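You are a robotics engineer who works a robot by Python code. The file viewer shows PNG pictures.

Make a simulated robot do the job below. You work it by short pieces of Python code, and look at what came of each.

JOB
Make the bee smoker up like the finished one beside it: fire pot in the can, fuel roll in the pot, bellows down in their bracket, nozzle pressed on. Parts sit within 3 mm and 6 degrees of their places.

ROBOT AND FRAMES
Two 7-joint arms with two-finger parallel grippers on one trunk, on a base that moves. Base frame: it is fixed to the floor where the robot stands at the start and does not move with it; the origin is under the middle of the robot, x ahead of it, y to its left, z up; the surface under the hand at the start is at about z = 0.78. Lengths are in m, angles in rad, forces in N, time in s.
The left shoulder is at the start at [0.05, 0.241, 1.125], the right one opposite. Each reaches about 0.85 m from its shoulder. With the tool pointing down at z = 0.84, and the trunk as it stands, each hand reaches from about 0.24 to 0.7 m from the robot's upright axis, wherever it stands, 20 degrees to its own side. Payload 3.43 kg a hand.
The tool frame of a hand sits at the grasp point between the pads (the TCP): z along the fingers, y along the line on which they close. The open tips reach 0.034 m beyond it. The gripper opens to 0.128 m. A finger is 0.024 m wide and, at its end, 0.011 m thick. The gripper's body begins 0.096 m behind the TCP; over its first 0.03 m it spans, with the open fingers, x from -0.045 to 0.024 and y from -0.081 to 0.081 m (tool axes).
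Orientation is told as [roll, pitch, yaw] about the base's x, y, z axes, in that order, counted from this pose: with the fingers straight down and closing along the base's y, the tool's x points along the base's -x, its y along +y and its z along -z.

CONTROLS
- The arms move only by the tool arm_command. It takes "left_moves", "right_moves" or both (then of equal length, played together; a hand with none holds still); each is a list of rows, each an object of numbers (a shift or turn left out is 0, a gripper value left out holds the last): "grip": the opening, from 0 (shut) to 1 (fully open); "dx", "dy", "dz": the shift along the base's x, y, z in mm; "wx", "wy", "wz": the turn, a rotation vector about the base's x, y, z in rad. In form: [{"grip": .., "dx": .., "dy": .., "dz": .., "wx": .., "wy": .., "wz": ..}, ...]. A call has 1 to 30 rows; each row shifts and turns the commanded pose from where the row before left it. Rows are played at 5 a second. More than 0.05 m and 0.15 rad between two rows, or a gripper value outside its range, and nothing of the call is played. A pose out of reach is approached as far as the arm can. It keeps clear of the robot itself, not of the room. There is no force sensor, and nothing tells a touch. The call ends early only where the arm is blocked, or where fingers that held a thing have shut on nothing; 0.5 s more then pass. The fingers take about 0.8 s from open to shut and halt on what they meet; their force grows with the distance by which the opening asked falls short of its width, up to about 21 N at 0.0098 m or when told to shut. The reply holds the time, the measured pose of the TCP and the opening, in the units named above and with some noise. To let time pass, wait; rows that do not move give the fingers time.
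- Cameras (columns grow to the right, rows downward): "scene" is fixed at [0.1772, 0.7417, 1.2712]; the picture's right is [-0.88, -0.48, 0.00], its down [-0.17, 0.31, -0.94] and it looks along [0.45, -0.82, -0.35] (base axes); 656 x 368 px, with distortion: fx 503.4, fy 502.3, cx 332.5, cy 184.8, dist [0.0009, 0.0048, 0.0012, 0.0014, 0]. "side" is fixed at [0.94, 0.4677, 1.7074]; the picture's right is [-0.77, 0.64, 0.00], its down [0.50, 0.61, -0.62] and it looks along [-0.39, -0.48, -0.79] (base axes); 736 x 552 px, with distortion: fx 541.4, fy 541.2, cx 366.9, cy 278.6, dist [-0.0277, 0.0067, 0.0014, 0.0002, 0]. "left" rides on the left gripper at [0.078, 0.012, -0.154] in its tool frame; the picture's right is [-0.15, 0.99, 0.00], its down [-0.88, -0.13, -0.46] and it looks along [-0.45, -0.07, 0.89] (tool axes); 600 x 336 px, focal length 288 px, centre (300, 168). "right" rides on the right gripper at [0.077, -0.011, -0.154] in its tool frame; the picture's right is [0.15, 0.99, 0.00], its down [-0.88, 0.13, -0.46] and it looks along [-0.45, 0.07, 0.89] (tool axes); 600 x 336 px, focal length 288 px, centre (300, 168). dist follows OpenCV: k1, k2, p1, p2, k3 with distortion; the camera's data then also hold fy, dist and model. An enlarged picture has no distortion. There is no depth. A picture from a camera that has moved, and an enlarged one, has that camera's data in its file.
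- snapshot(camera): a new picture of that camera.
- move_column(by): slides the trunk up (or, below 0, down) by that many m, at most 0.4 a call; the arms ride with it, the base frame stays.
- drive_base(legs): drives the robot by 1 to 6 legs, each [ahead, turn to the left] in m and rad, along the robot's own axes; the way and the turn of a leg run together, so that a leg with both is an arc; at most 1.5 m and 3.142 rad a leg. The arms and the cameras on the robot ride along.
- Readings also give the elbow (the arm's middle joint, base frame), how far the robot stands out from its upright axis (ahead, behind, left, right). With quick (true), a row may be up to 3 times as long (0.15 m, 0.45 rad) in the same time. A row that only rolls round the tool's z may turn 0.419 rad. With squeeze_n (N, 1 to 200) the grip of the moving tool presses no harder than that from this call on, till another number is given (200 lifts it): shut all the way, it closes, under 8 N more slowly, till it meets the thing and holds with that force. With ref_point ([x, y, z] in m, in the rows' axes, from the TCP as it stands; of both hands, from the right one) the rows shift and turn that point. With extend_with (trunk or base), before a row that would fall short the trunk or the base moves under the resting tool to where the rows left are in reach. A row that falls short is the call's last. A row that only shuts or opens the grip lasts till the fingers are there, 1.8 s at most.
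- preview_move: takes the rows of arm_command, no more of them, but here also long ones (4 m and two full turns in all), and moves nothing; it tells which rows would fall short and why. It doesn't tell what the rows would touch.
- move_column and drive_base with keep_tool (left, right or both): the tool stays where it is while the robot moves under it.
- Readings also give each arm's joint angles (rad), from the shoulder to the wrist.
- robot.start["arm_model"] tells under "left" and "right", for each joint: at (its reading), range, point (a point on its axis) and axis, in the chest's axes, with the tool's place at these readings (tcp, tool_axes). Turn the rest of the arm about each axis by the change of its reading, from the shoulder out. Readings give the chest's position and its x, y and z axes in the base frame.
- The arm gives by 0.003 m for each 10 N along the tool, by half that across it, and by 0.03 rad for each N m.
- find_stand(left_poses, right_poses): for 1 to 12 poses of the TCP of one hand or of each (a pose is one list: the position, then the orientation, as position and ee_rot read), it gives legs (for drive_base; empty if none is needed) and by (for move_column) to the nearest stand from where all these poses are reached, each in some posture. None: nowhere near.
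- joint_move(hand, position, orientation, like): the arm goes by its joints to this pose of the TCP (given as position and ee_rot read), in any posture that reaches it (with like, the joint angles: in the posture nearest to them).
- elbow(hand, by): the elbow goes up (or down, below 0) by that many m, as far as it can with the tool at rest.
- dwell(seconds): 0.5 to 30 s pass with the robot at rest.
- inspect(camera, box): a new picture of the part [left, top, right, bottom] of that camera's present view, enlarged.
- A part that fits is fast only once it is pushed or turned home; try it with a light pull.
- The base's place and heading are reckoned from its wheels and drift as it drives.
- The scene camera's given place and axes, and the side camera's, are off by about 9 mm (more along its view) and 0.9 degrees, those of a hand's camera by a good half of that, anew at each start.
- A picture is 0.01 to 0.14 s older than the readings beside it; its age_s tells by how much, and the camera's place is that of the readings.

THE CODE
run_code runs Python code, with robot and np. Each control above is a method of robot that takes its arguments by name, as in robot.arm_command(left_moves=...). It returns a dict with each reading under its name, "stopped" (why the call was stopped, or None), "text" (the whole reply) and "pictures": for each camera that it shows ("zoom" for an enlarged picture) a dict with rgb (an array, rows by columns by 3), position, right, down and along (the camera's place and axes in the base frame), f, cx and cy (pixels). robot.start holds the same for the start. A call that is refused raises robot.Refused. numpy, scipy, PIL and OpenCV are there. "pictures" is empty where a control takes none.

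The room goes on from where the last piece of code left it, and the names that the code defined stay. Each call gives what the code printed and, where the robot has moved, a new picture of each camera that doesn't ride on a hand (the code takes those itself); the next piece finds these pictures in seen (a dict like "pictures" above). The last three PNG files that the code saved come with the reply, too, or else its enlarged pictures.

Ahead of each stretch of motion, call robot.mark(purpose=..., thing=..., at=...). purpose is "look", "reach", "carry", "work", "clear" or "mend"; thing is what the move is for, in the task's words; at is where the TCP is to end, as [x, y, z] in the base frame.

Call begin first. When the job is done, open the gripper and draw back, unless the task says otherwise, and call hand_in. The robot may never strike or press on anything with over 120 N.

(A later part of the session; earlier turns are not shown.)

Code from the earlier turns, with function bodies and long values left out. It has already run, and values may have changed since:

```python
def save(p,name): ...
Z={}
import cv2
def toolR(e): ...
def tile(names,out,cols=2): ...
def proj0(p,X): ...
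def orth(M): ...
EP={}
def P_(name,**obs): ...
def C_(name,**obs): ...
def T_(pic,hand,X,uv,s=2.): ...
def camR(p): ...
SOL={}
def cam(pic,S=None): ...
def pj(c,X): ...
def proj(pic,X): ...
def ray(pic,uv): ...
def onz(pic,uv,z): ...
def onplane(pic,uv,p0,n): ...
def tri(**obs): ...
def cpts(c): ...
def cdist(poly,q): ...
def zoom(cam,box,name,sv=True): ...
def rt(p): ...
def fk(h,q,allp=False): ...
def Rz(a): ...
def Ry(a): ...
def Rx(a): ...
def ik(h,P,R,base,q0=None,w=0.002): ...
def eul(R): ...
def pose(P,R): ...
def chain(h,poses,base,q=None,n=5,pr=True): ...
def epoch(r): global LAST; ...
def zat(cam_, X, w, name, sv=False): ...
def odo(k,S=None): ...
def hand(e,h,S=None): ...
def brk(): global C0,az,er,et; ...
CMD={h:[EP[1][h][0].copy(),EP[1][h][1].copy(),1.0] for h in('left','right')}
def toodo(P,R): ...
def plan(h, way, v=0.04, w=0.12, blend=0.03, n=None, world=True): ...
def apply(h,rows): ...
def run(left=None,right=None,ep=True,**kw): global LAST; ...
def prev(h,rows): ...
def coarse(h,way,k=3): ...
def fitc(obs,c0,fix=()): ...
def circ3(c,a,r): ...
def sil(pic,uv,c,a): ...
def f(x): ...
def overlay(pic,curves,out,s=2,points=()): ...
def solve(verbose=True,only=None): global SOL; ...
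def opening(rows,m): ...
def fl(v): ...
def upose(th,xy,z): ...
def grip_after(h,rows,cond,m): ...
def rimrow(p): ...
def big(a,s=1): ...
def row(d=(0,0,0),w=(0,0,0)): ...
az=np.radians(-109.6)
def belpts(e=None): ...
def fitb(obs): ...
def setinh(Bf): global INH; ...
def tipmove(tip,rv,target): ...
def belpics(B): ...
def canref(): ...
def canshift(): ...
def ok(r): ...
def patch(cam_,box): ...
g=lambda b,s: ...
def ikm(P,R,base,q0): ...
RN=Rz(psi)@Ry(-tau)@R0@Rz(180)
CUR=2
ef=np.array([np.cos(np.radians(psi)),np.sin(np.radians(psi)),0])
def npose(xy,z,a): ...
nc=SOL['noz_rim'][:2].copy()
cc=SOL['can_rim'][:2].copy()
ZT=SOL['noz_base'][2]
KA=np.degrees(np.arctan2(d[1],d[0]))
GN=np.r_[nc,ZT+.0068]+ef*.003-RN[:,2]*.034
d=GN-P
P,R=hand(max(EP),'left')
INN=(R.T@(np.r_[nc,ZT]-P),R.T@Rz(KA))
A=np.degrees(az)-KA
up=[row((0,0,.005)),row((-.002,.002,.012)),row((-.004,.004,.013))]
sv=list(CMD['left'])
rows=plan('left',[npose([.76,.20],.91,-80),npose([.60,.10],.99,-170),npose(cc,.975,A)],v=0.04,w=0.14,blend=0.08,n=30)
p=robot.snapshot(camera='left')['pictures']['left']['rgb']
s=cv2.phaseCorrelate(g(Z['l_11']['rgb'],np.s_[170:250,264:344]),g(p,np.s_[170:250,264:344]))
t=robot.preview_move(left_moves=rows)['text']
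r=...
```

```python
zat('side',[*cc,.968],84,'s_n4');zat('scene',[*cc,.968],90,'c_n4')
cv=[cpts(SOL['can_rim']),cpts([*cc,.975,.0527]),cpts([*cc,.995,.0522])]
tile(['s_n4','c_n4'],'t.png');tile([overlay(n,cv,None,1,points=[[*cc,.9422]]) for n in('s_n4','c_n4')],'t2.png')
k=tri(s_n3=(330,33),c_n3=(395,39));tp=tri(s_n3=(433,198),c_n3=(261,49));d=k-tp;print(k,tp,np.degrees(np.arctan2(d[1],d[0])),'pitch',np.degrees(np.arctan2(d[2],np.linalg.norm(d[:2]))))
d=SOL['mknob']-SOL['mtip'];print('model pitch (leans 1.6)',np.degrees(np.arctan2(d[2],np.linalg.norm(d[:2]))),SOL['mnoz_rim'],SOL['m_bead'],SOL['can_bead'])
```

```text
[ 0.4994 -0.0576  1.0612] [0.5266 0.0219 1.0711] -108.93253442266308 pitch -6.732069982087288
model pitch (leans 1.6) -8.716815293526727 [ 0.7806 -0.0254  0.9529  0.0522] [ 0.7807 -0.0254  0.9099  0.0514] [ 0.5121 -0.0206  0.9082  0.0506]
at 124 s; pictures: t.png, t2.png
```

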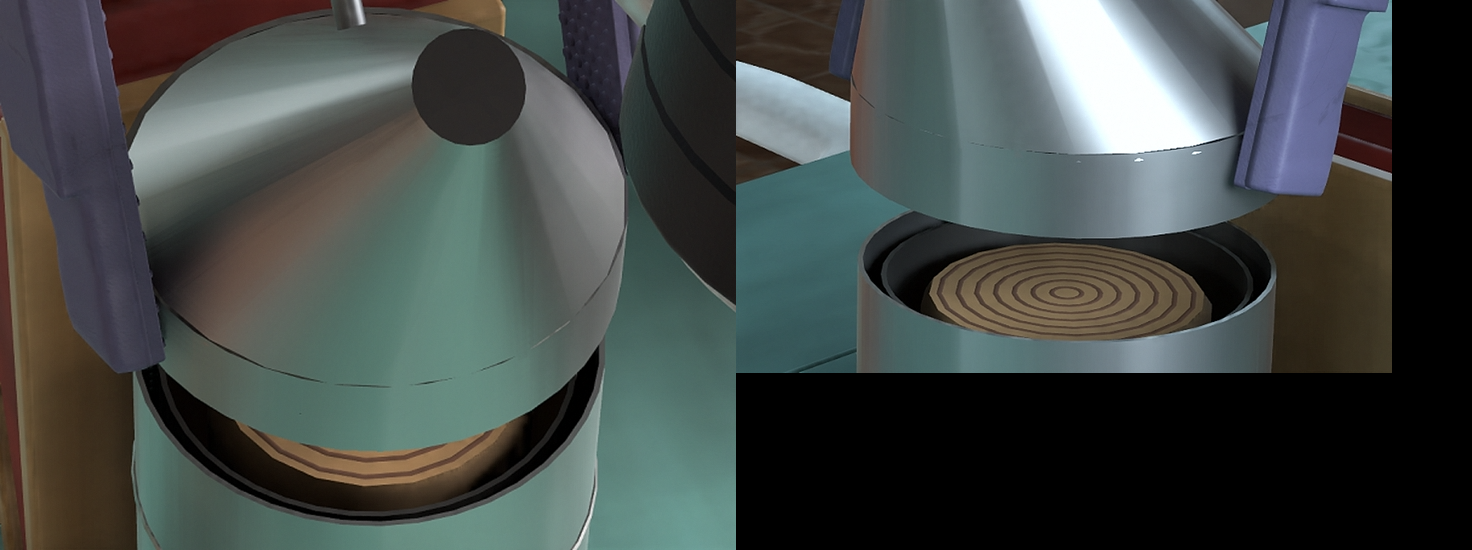

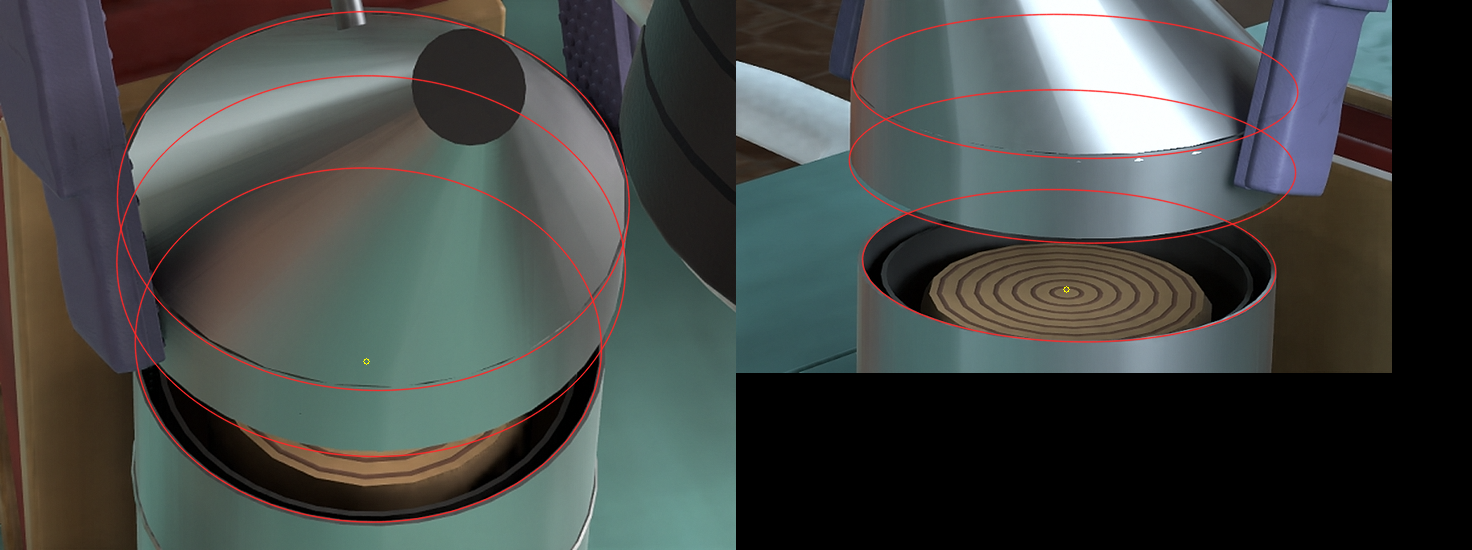

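```python
nb=fitc(dict(s_n4=[(370,451),(233,420),(520,415),(622,290)],c_n4=[(335,237),(114,160),(200,216),(510,213)]),[*cc,.975,.0527])
nt=fitc(dict(s_n4=[(375,385),(626,200),(380,10),(210,338),(545,335)],c_n4=[(340,155),(116,85),(500,134)]),[*cc,.995,.0522])
cr=fitc(dict(s_n4=[(135,345),(602,345),(372,522)],c_n4=[(124,260),(539,270),(335,339)]),SOL['can_rim'])
off=cr[:2]-(nb[:2]+nt[:2])/2;print('offset mm',off*1000)
zc0=CMD['left'][0][2];zb0=(nb[2]+nt[2]-.02)/2
def canref(): return robot.inspect(camera='scene',box=[335,218,395,298])['pictures']['zoom']['rgb'].astype(np.float32).mean(2)[:372,170:470]
ref=canref();s0=canshift()
if np.linalg.norm(off)<0.002:
    h=zb0-(cr[2]-.004)
    robot.mark(purpose='carry',thing='nozzle',at=fl(npose(cc,.932,A)[0]))
    r=run(left=[row((*off,-h*.25)),row((0,0,-h*.3)),row((0,0,-h*.2)),row((0,0,-h*.13)),row((0,0,-h*.12))]);ok(r)
    zat('side',[*cc,.96],84,'s_n5');zat('scene',[*cc,.95],90,'c_n5');tile(['s_n5','c_n5'],'t.png')
```

```text
circle [ 0.5121 -0.0214  0.9763  0.053 ] res [ 0.3  0.1 -0.5  0.3  0.8 -0.1 -0.4 -0.5]
circle [ 0.5123 -0.0207  0.9959  0.0517] res [-0.3  0.4  0.1 -1.7 -1.8  2.   2.8 -0.5]
circle [ 0.5123 -0.0202  0.9503  0.0494] res [-0.4 -0.4  0.3  0.2  0.5 -0.3]
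offset mm [0.0957 0.8605]
left t 125.3 pos [ 0.5098 -0.0285  0.9836] err mm [-0.4  0.  -0.7] mrad [-1.  0.  2.] open 0.1066 q [1.874, 0.923, -1.854, 2.183, 1.754, -1.744, 0.185] chest z 1.1909
left reading vs camera place [-0.3 -0.5  1.2] [-1.3 -1.3 -0.4]
right reading vs camera place [-1.5 -1.1 -1.5] [-1.   3.3 -0.3]
can shift px [0. 0.]
at 125 s; pictures: scene, side, t.png
```

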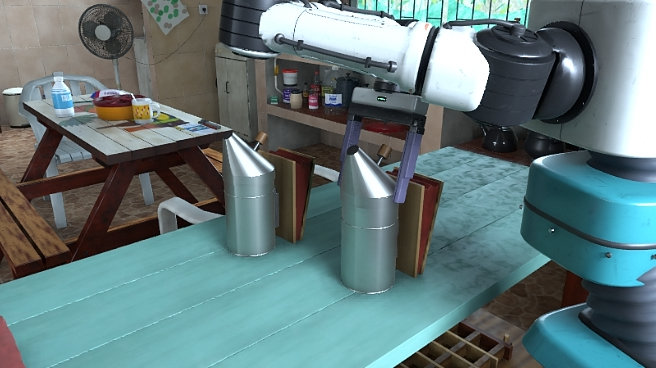

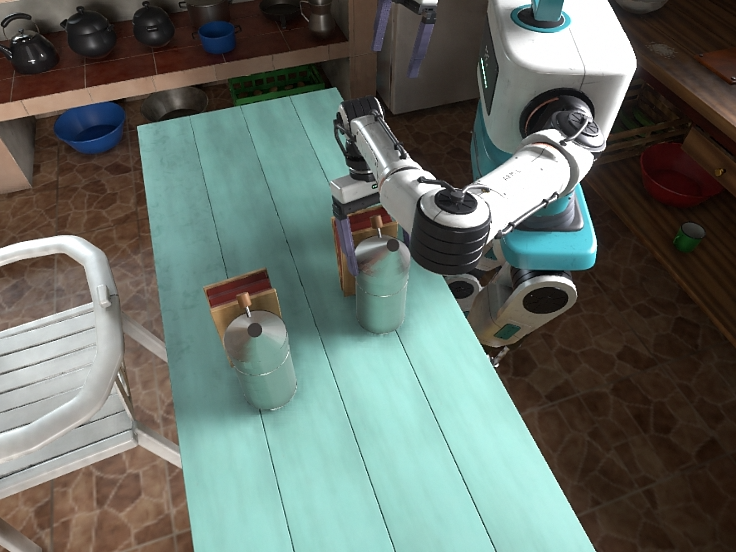

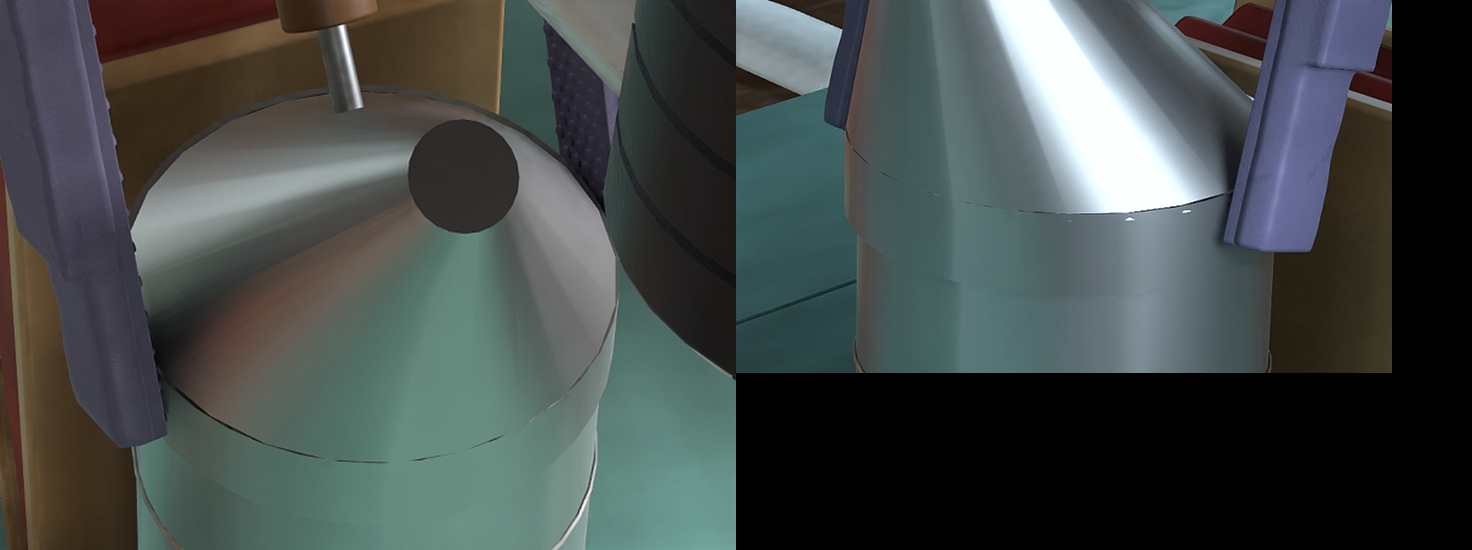

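```python
ef2=Rz(A)@ef
def nozz(tag):
    zoom('scene',[322,172,418,234],'c_'+tag,False);zoom('side',[341,215,433,300],'s_'+tag,False)
    cv=[cpts([*cr[:2],.9512,.0521]),cpts([*cr[:2],.9312,.0528])]
    tile(['s_'+tag,'c_'+tag],'t.png');tile([overlay(n+tag,cv,None,1) for n in('s_','c_')],'t2.png')
    P,R=hand(max(EP),'left');print('nozzle base by kinematics',P+R@INN[0])
robot.mark(purpose='work',thing='nozzle',at=fl(npose(cc,.9312,A)[0]))
r=run(left=[row((0,0,-.004))]*3+[row(ef2*.0002+[0,0,-.003])]*2+[row(ef2*.0002+[0,0,-.0025])]);ok(r);nozz('n6')
```

```text
left t 126.7 pos [ 0.5099 -0.0281  0.971 ] err mm [-0.4 -0.1  7.2] mrad [2. 1. 1.] open 0.1064 q [1.84, 0.92, -1.868, 2.18, 1.721, -1.721, 0.188] chest z 1.1915
left reading vs camera place [-0.5  0.  -1.1] [0.5 1.4 2.3]
right reading vs camera place [-2.4 -0.5 -1.5] [0.4 3.4 1.8]
can shift px [-0.1 -0.1]
nozzle base by kinematics [ 0.5105 -0.0186  0.9311]
at 127 s; pictures: scene, side, t.png, t2.png
```

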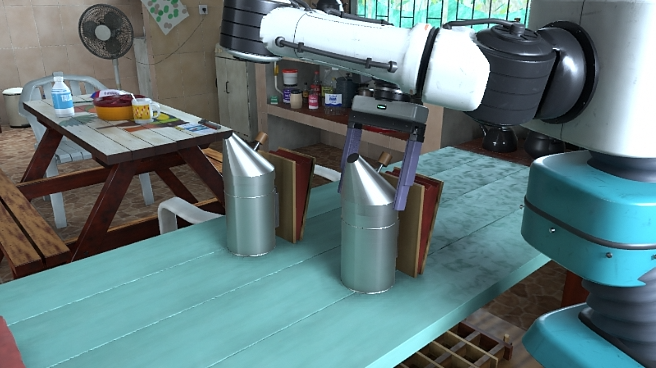

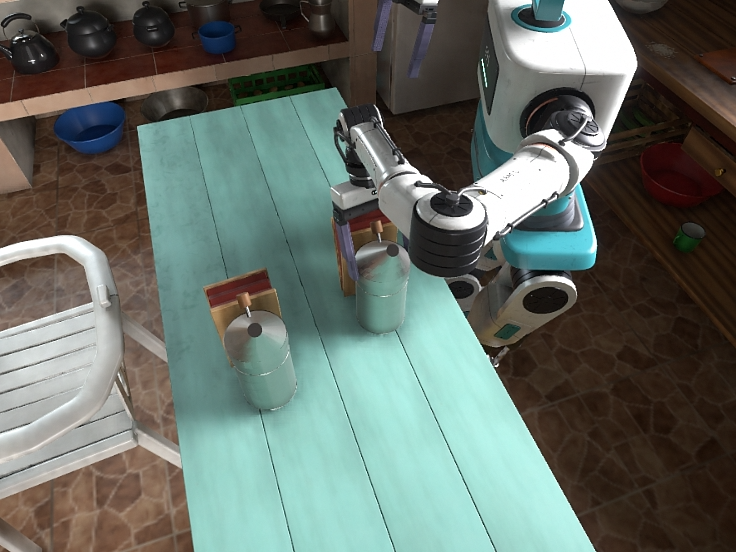

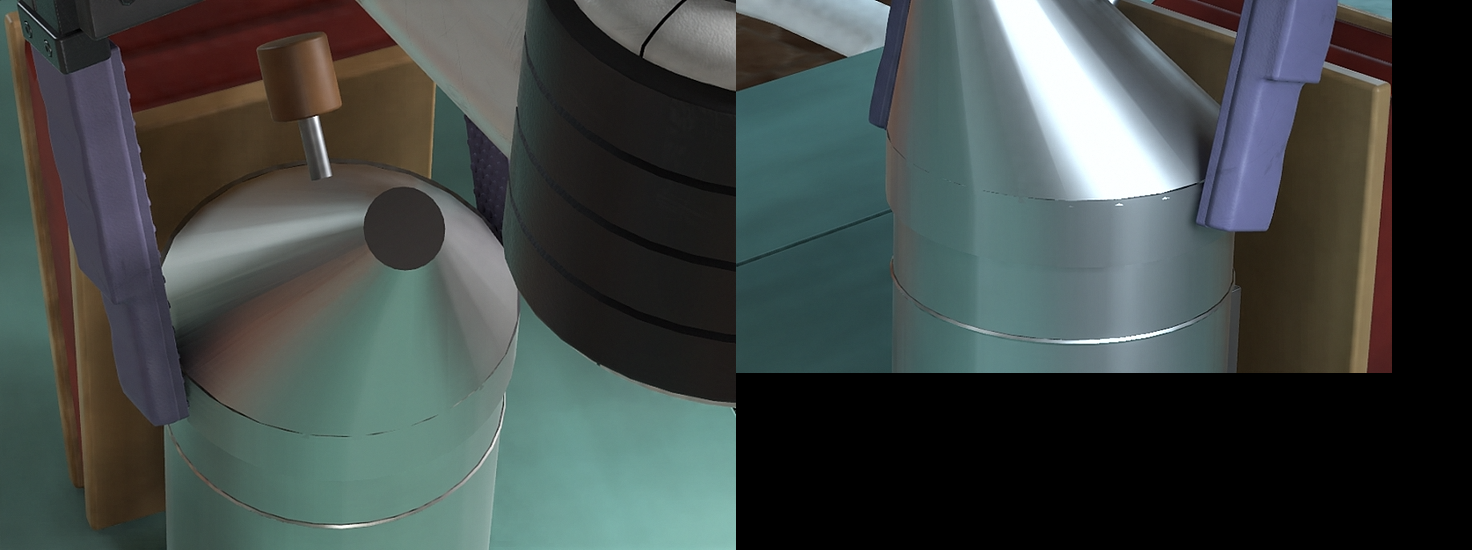

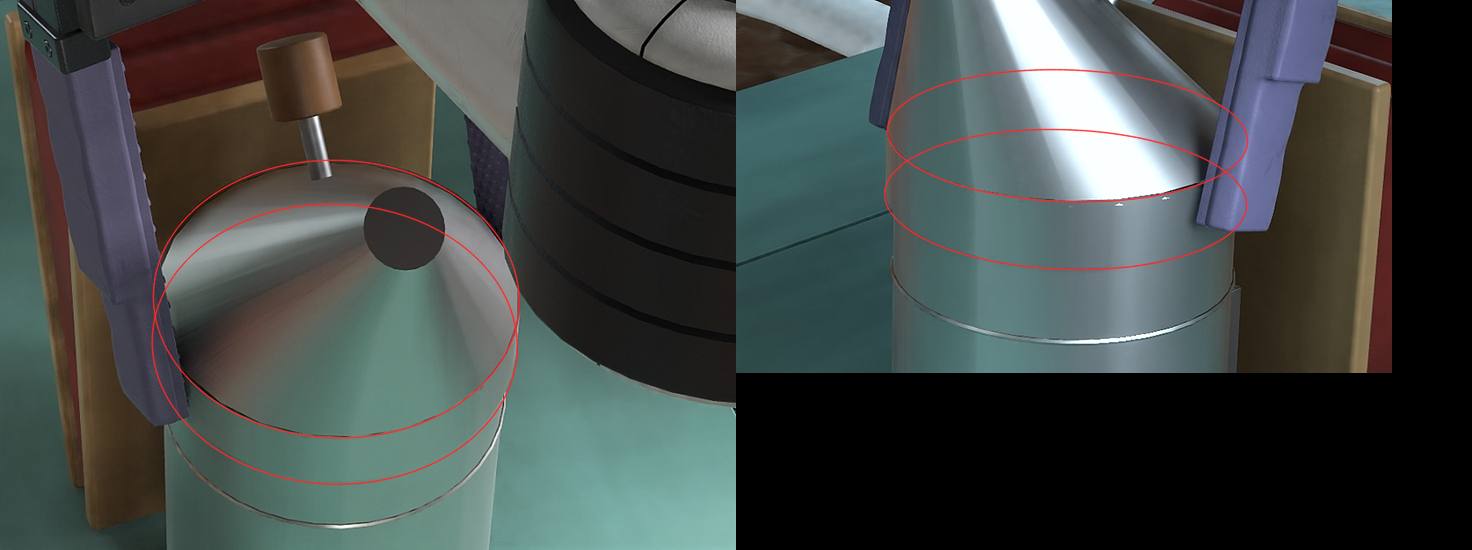

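```python
b0=patch('scene',[335,235,445,297])
robot.mark(purpose='work',thing='nozzle',at=fl(npose(cc,.933,A)[0]))
r=run(left=[row(-ef2*.0003+[0,0,.004]),row(-ef2*.0003+[0,0,.003]),row((0,0,.0022))]);ok(r);nozz('n7')
b1=patch('scene',[335,235,445,297]);tile(['c_n6','c_n7',b0,b1],'t3.png')
```

```text
left t 127.6 pos [ 0.5099 -0.0279  0.9707] err mm [-0.3  0.6 -2.3] mrad [ 1. -0.  2.] open 0.1065 q [1.841, 0.922, -1.866, 2.189, 1.721, -1.726, 0.195] chest z 1.1908
left reading vs camera place [-0.5  0.6 -1. ] [ 2.9 -1.   0.9]
right reading vs camera place [-0.4 -1.6 -0. ] [0.8 0.9 1.3]
can shift px [ 2.  -0.5]
nozzle base by kinematics [ 0.5106 -0.0181  0.9309]
at 128 s; pictures: scene, side, t.png, t2.png, t3.png
```

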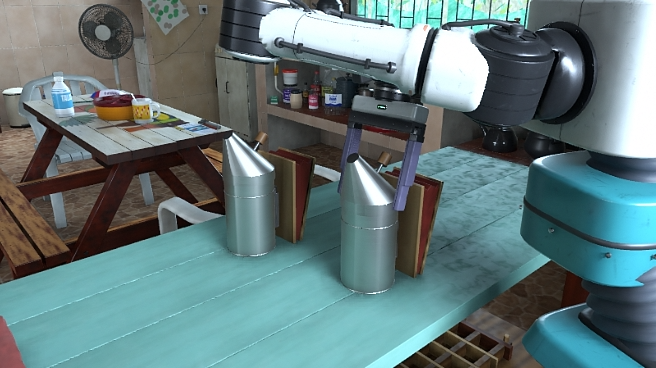

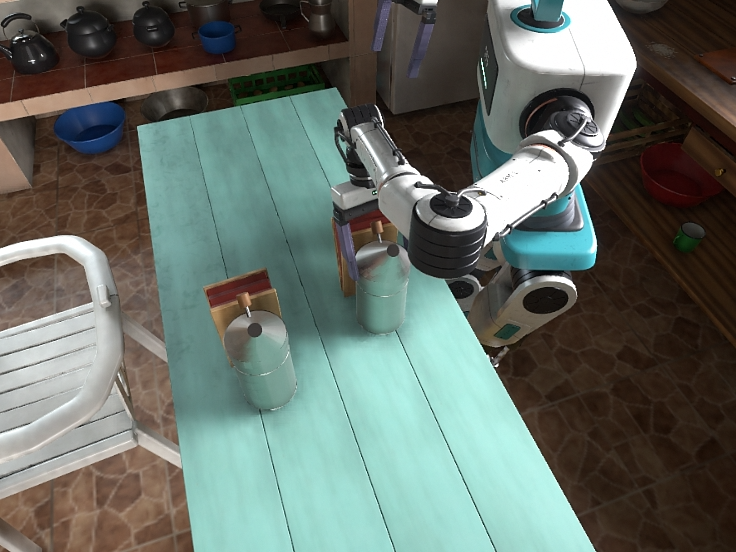

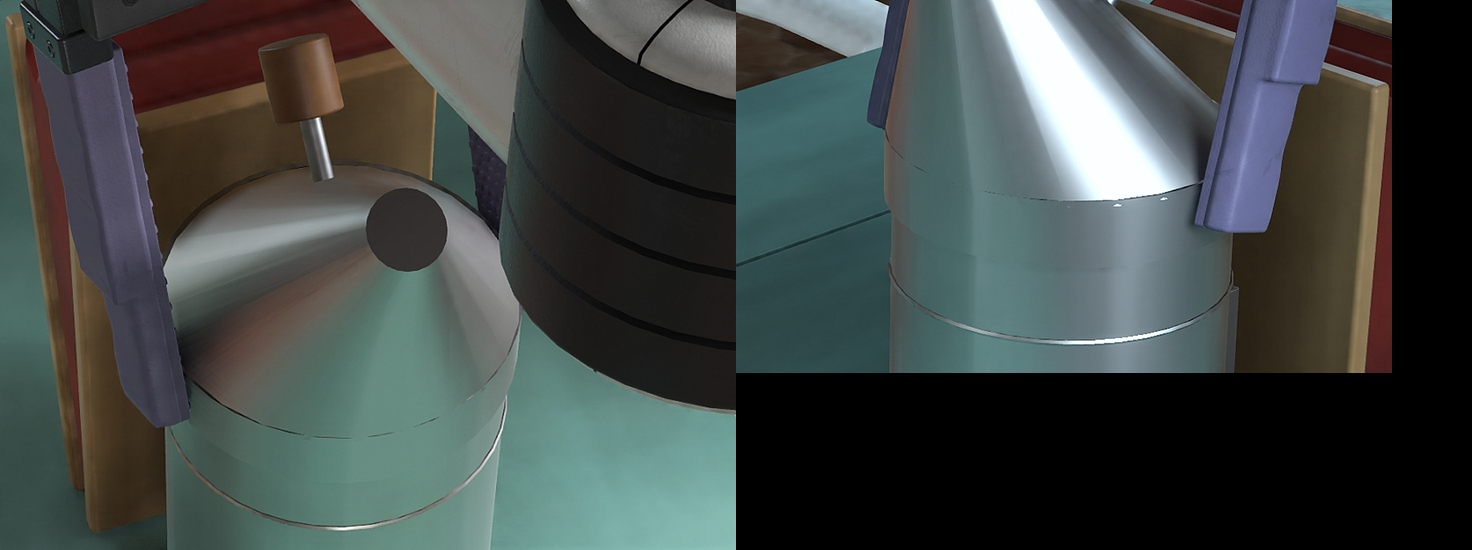

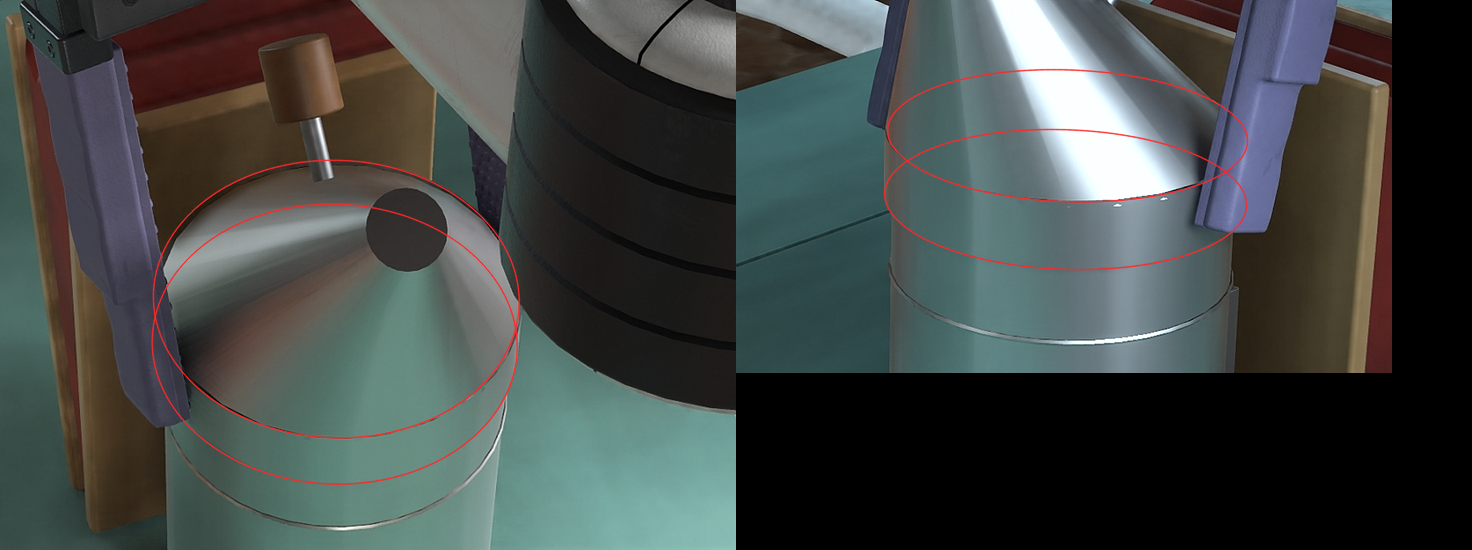

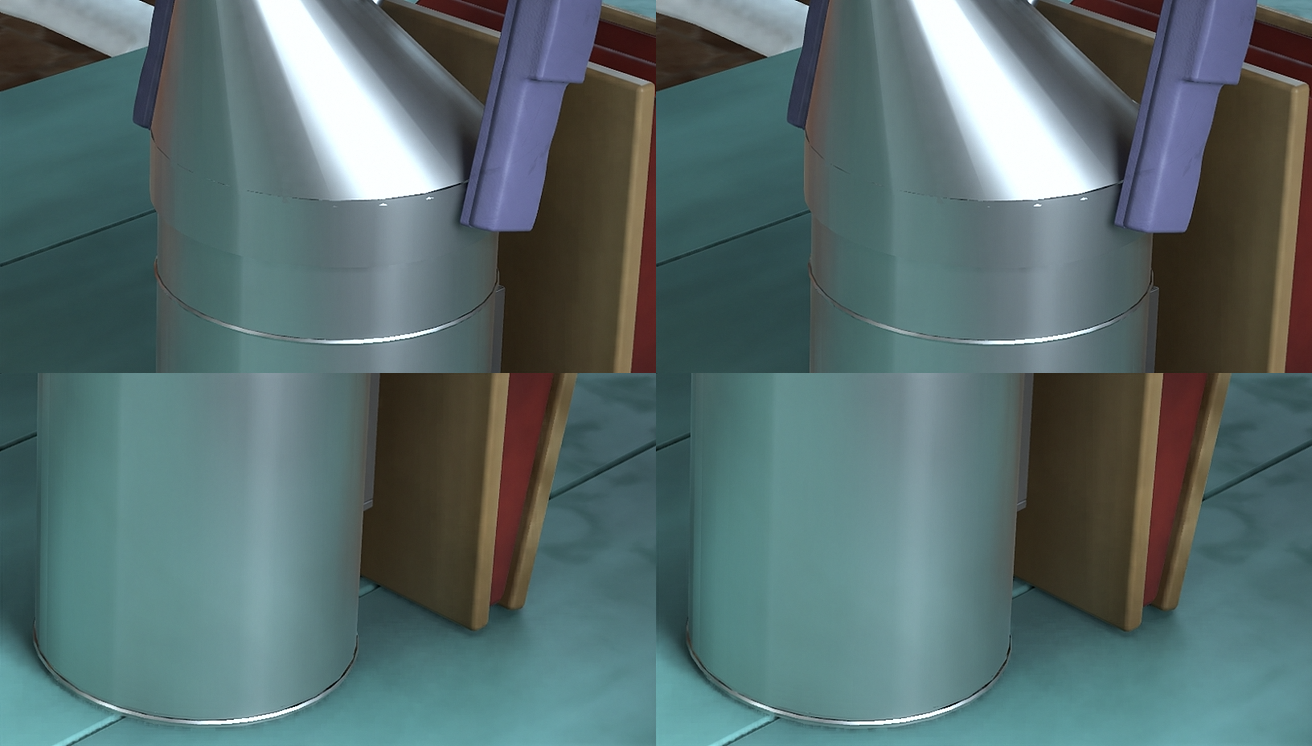

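```python
Ro,to=odo(CUR);Pc=Ro@CMD['left'][0]+to;Rc=Ro@CMD['left'][1];PEND=[.565,.09,1.14]
robot.mark(purpose='clear',thing='nozzle',at=PEND)
r=run(left=[dict(dz=-2.2),dict(grip=1.0)],ep=False)
rows=plan('left',[(Pc+[0,-.008,.145],Rc,None),(PEND,Rc,None)],v=0.03,blend=0.03)
t=robot.preview_move(left_moves=rows)['text'];print(t)
if r['left_opening']>0.124 and 'every row' in t:
    r=run(left=rows)
zoom('scene',[200,120,470,305],'c_end');zoom('side',[190,190,460,420],'s_end');zoom('left',[0,0,600,336],'l_end')
```

```text
left t 128.5 pos [ 0.5088 -0.0274  0.9709] err mm [-1.4  1.1  0.1] mrad [ 0. -2.  1.] open 0.128 q [1.843, 0.918, -1.862, 2.187, 1.723, -1.728, 0.195] chest z 1.191
every row is in reach
left t 131.4 pos [0.5642 0.0875 1.14  ] err mm [-0.2 -1.1  0. ] mrad [-3. -0.  1.] open 0.128 q [2.831, 1.175, -2.389, 2.101, 2.019, -2.011, -0.291] chest z 1.1913
left reading vs camera place [ 0.2 -0.4  0.8] [ 0.7 -0.   1.1]
right reading vs camera place [-0.4 -1.6 -0. ] [ 0.8 -0.1  1.4]
at 131 s; pictures: scene, side, c_end.png, s_end.png, l_end.png
```

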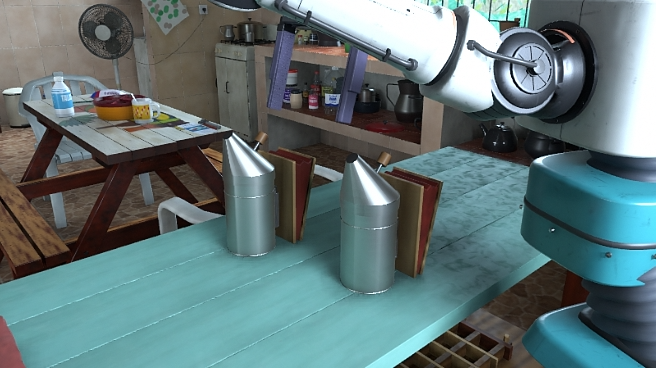

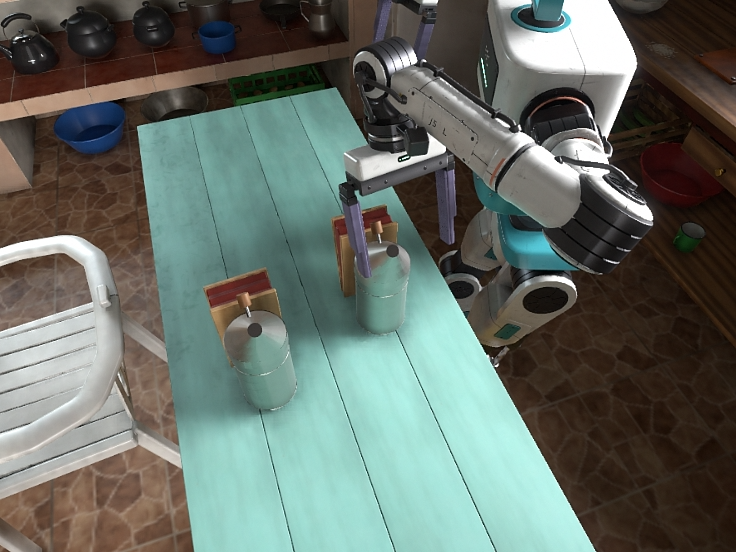

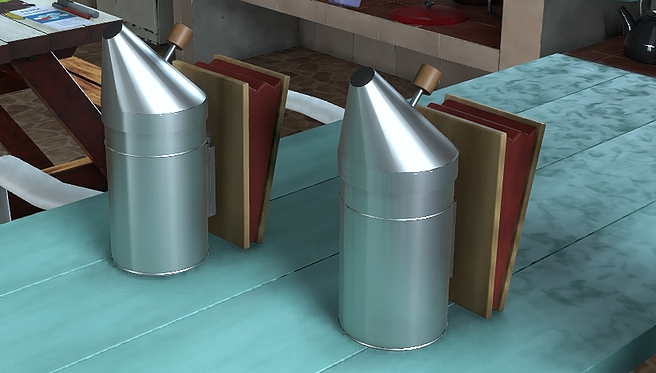

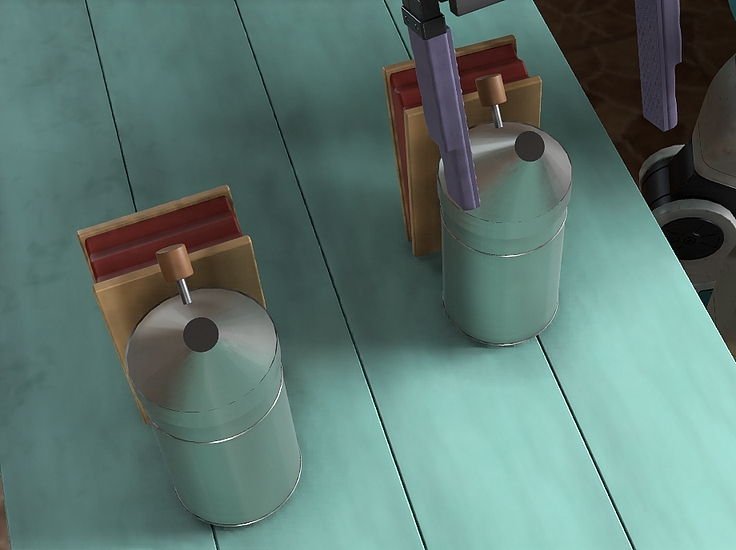

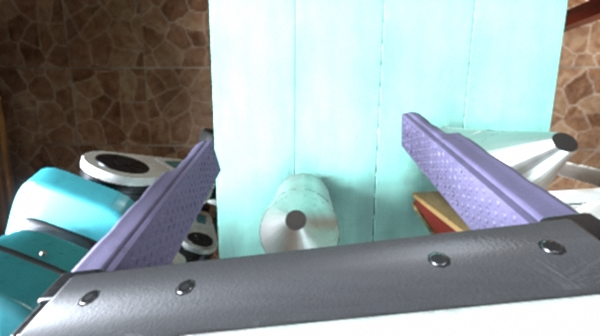

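```python
def feats(kn,tp,F1,F2,B1,name):
    k,t,f1,f2,b1=[tri(s_end=a,c_end=b) for a,b in(kn,tp,F1,F2,B1)]
    d=k-t;e=f2-f1;fm=(f1+f2)/2
    print(name,'knob az - bellows az',round(np.degrees(np.arctan2(d[1],d[0])-np.arctan2(e[1],e[0]))+90,1),'z knob,tip,board',np.round([k[2],t[2],fm[2]],4),'knob-board',round(np.linalg.norm(k-fm),4),'tip-board',round(np.linalg.norm(t-fm),4),'tip-back board',round(np.linalg.norm(t-b1),4))
feats(((488,77),(432,69)),((529,146),(362,76)),((539,79),(503,133)),((407,113),(407,101)),((513,38),(543,124)),'mine ')
feats(((170,250),(185,27)),((201,335),(112,30)),((249,239),(246,84)),((95,287),(175,61)),((228,187),(288,76)),'model')
a=zoom('side',[190,262,320,375],'s_x',False)['rgb'].astype(np.float32).mean(2); print('model shift px',cv2.phaseCorrelate(a,Z['s_model']['rgb'].astype(np.float32).mean(2))[0])
zoom('right',[0,0,600,336],'r_end',False);print('comb frame corner',onz('r_end',(487,45),.26))
```

```text
mine  knob az - bellows az -1.1 z knob,tip,board [1.0157 1.0271 0.9646] knob-board 0.0599 tip-board 0.1316 tip-back board 0.1963
model knob az - bellows az -0.1 z knob,tip,board [1.0163 1.0296 0.9636] knob-board 0.0603 tip-board 0.1317 tip-back board 0.1942
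model shift px (-0.032711963326221394, -0.1136144873117928)
comb frame corner [0.3458 0.2072 0.26  ]
at 131 s; pictures: 503_zoom.png, 504_zoom.png
```

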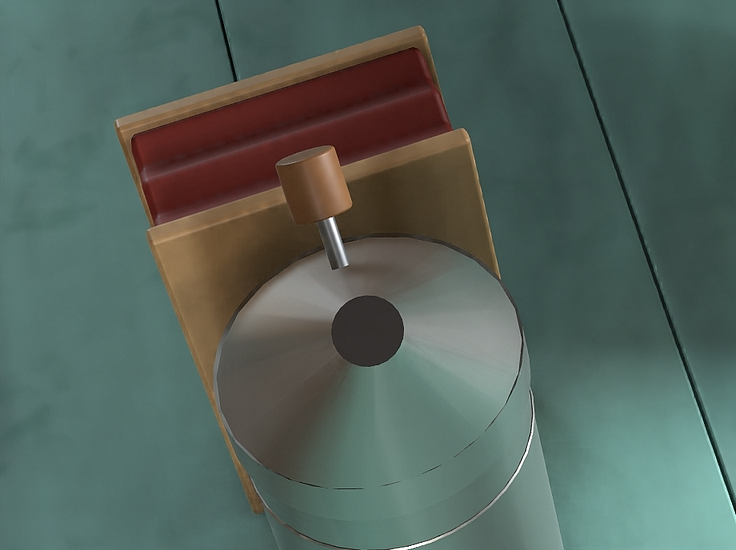

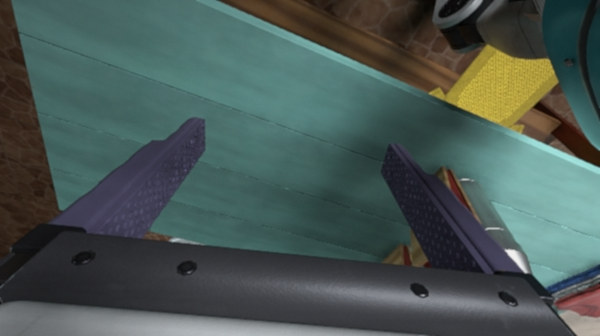

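Request:
hand_in()

```text
Handed in.
```

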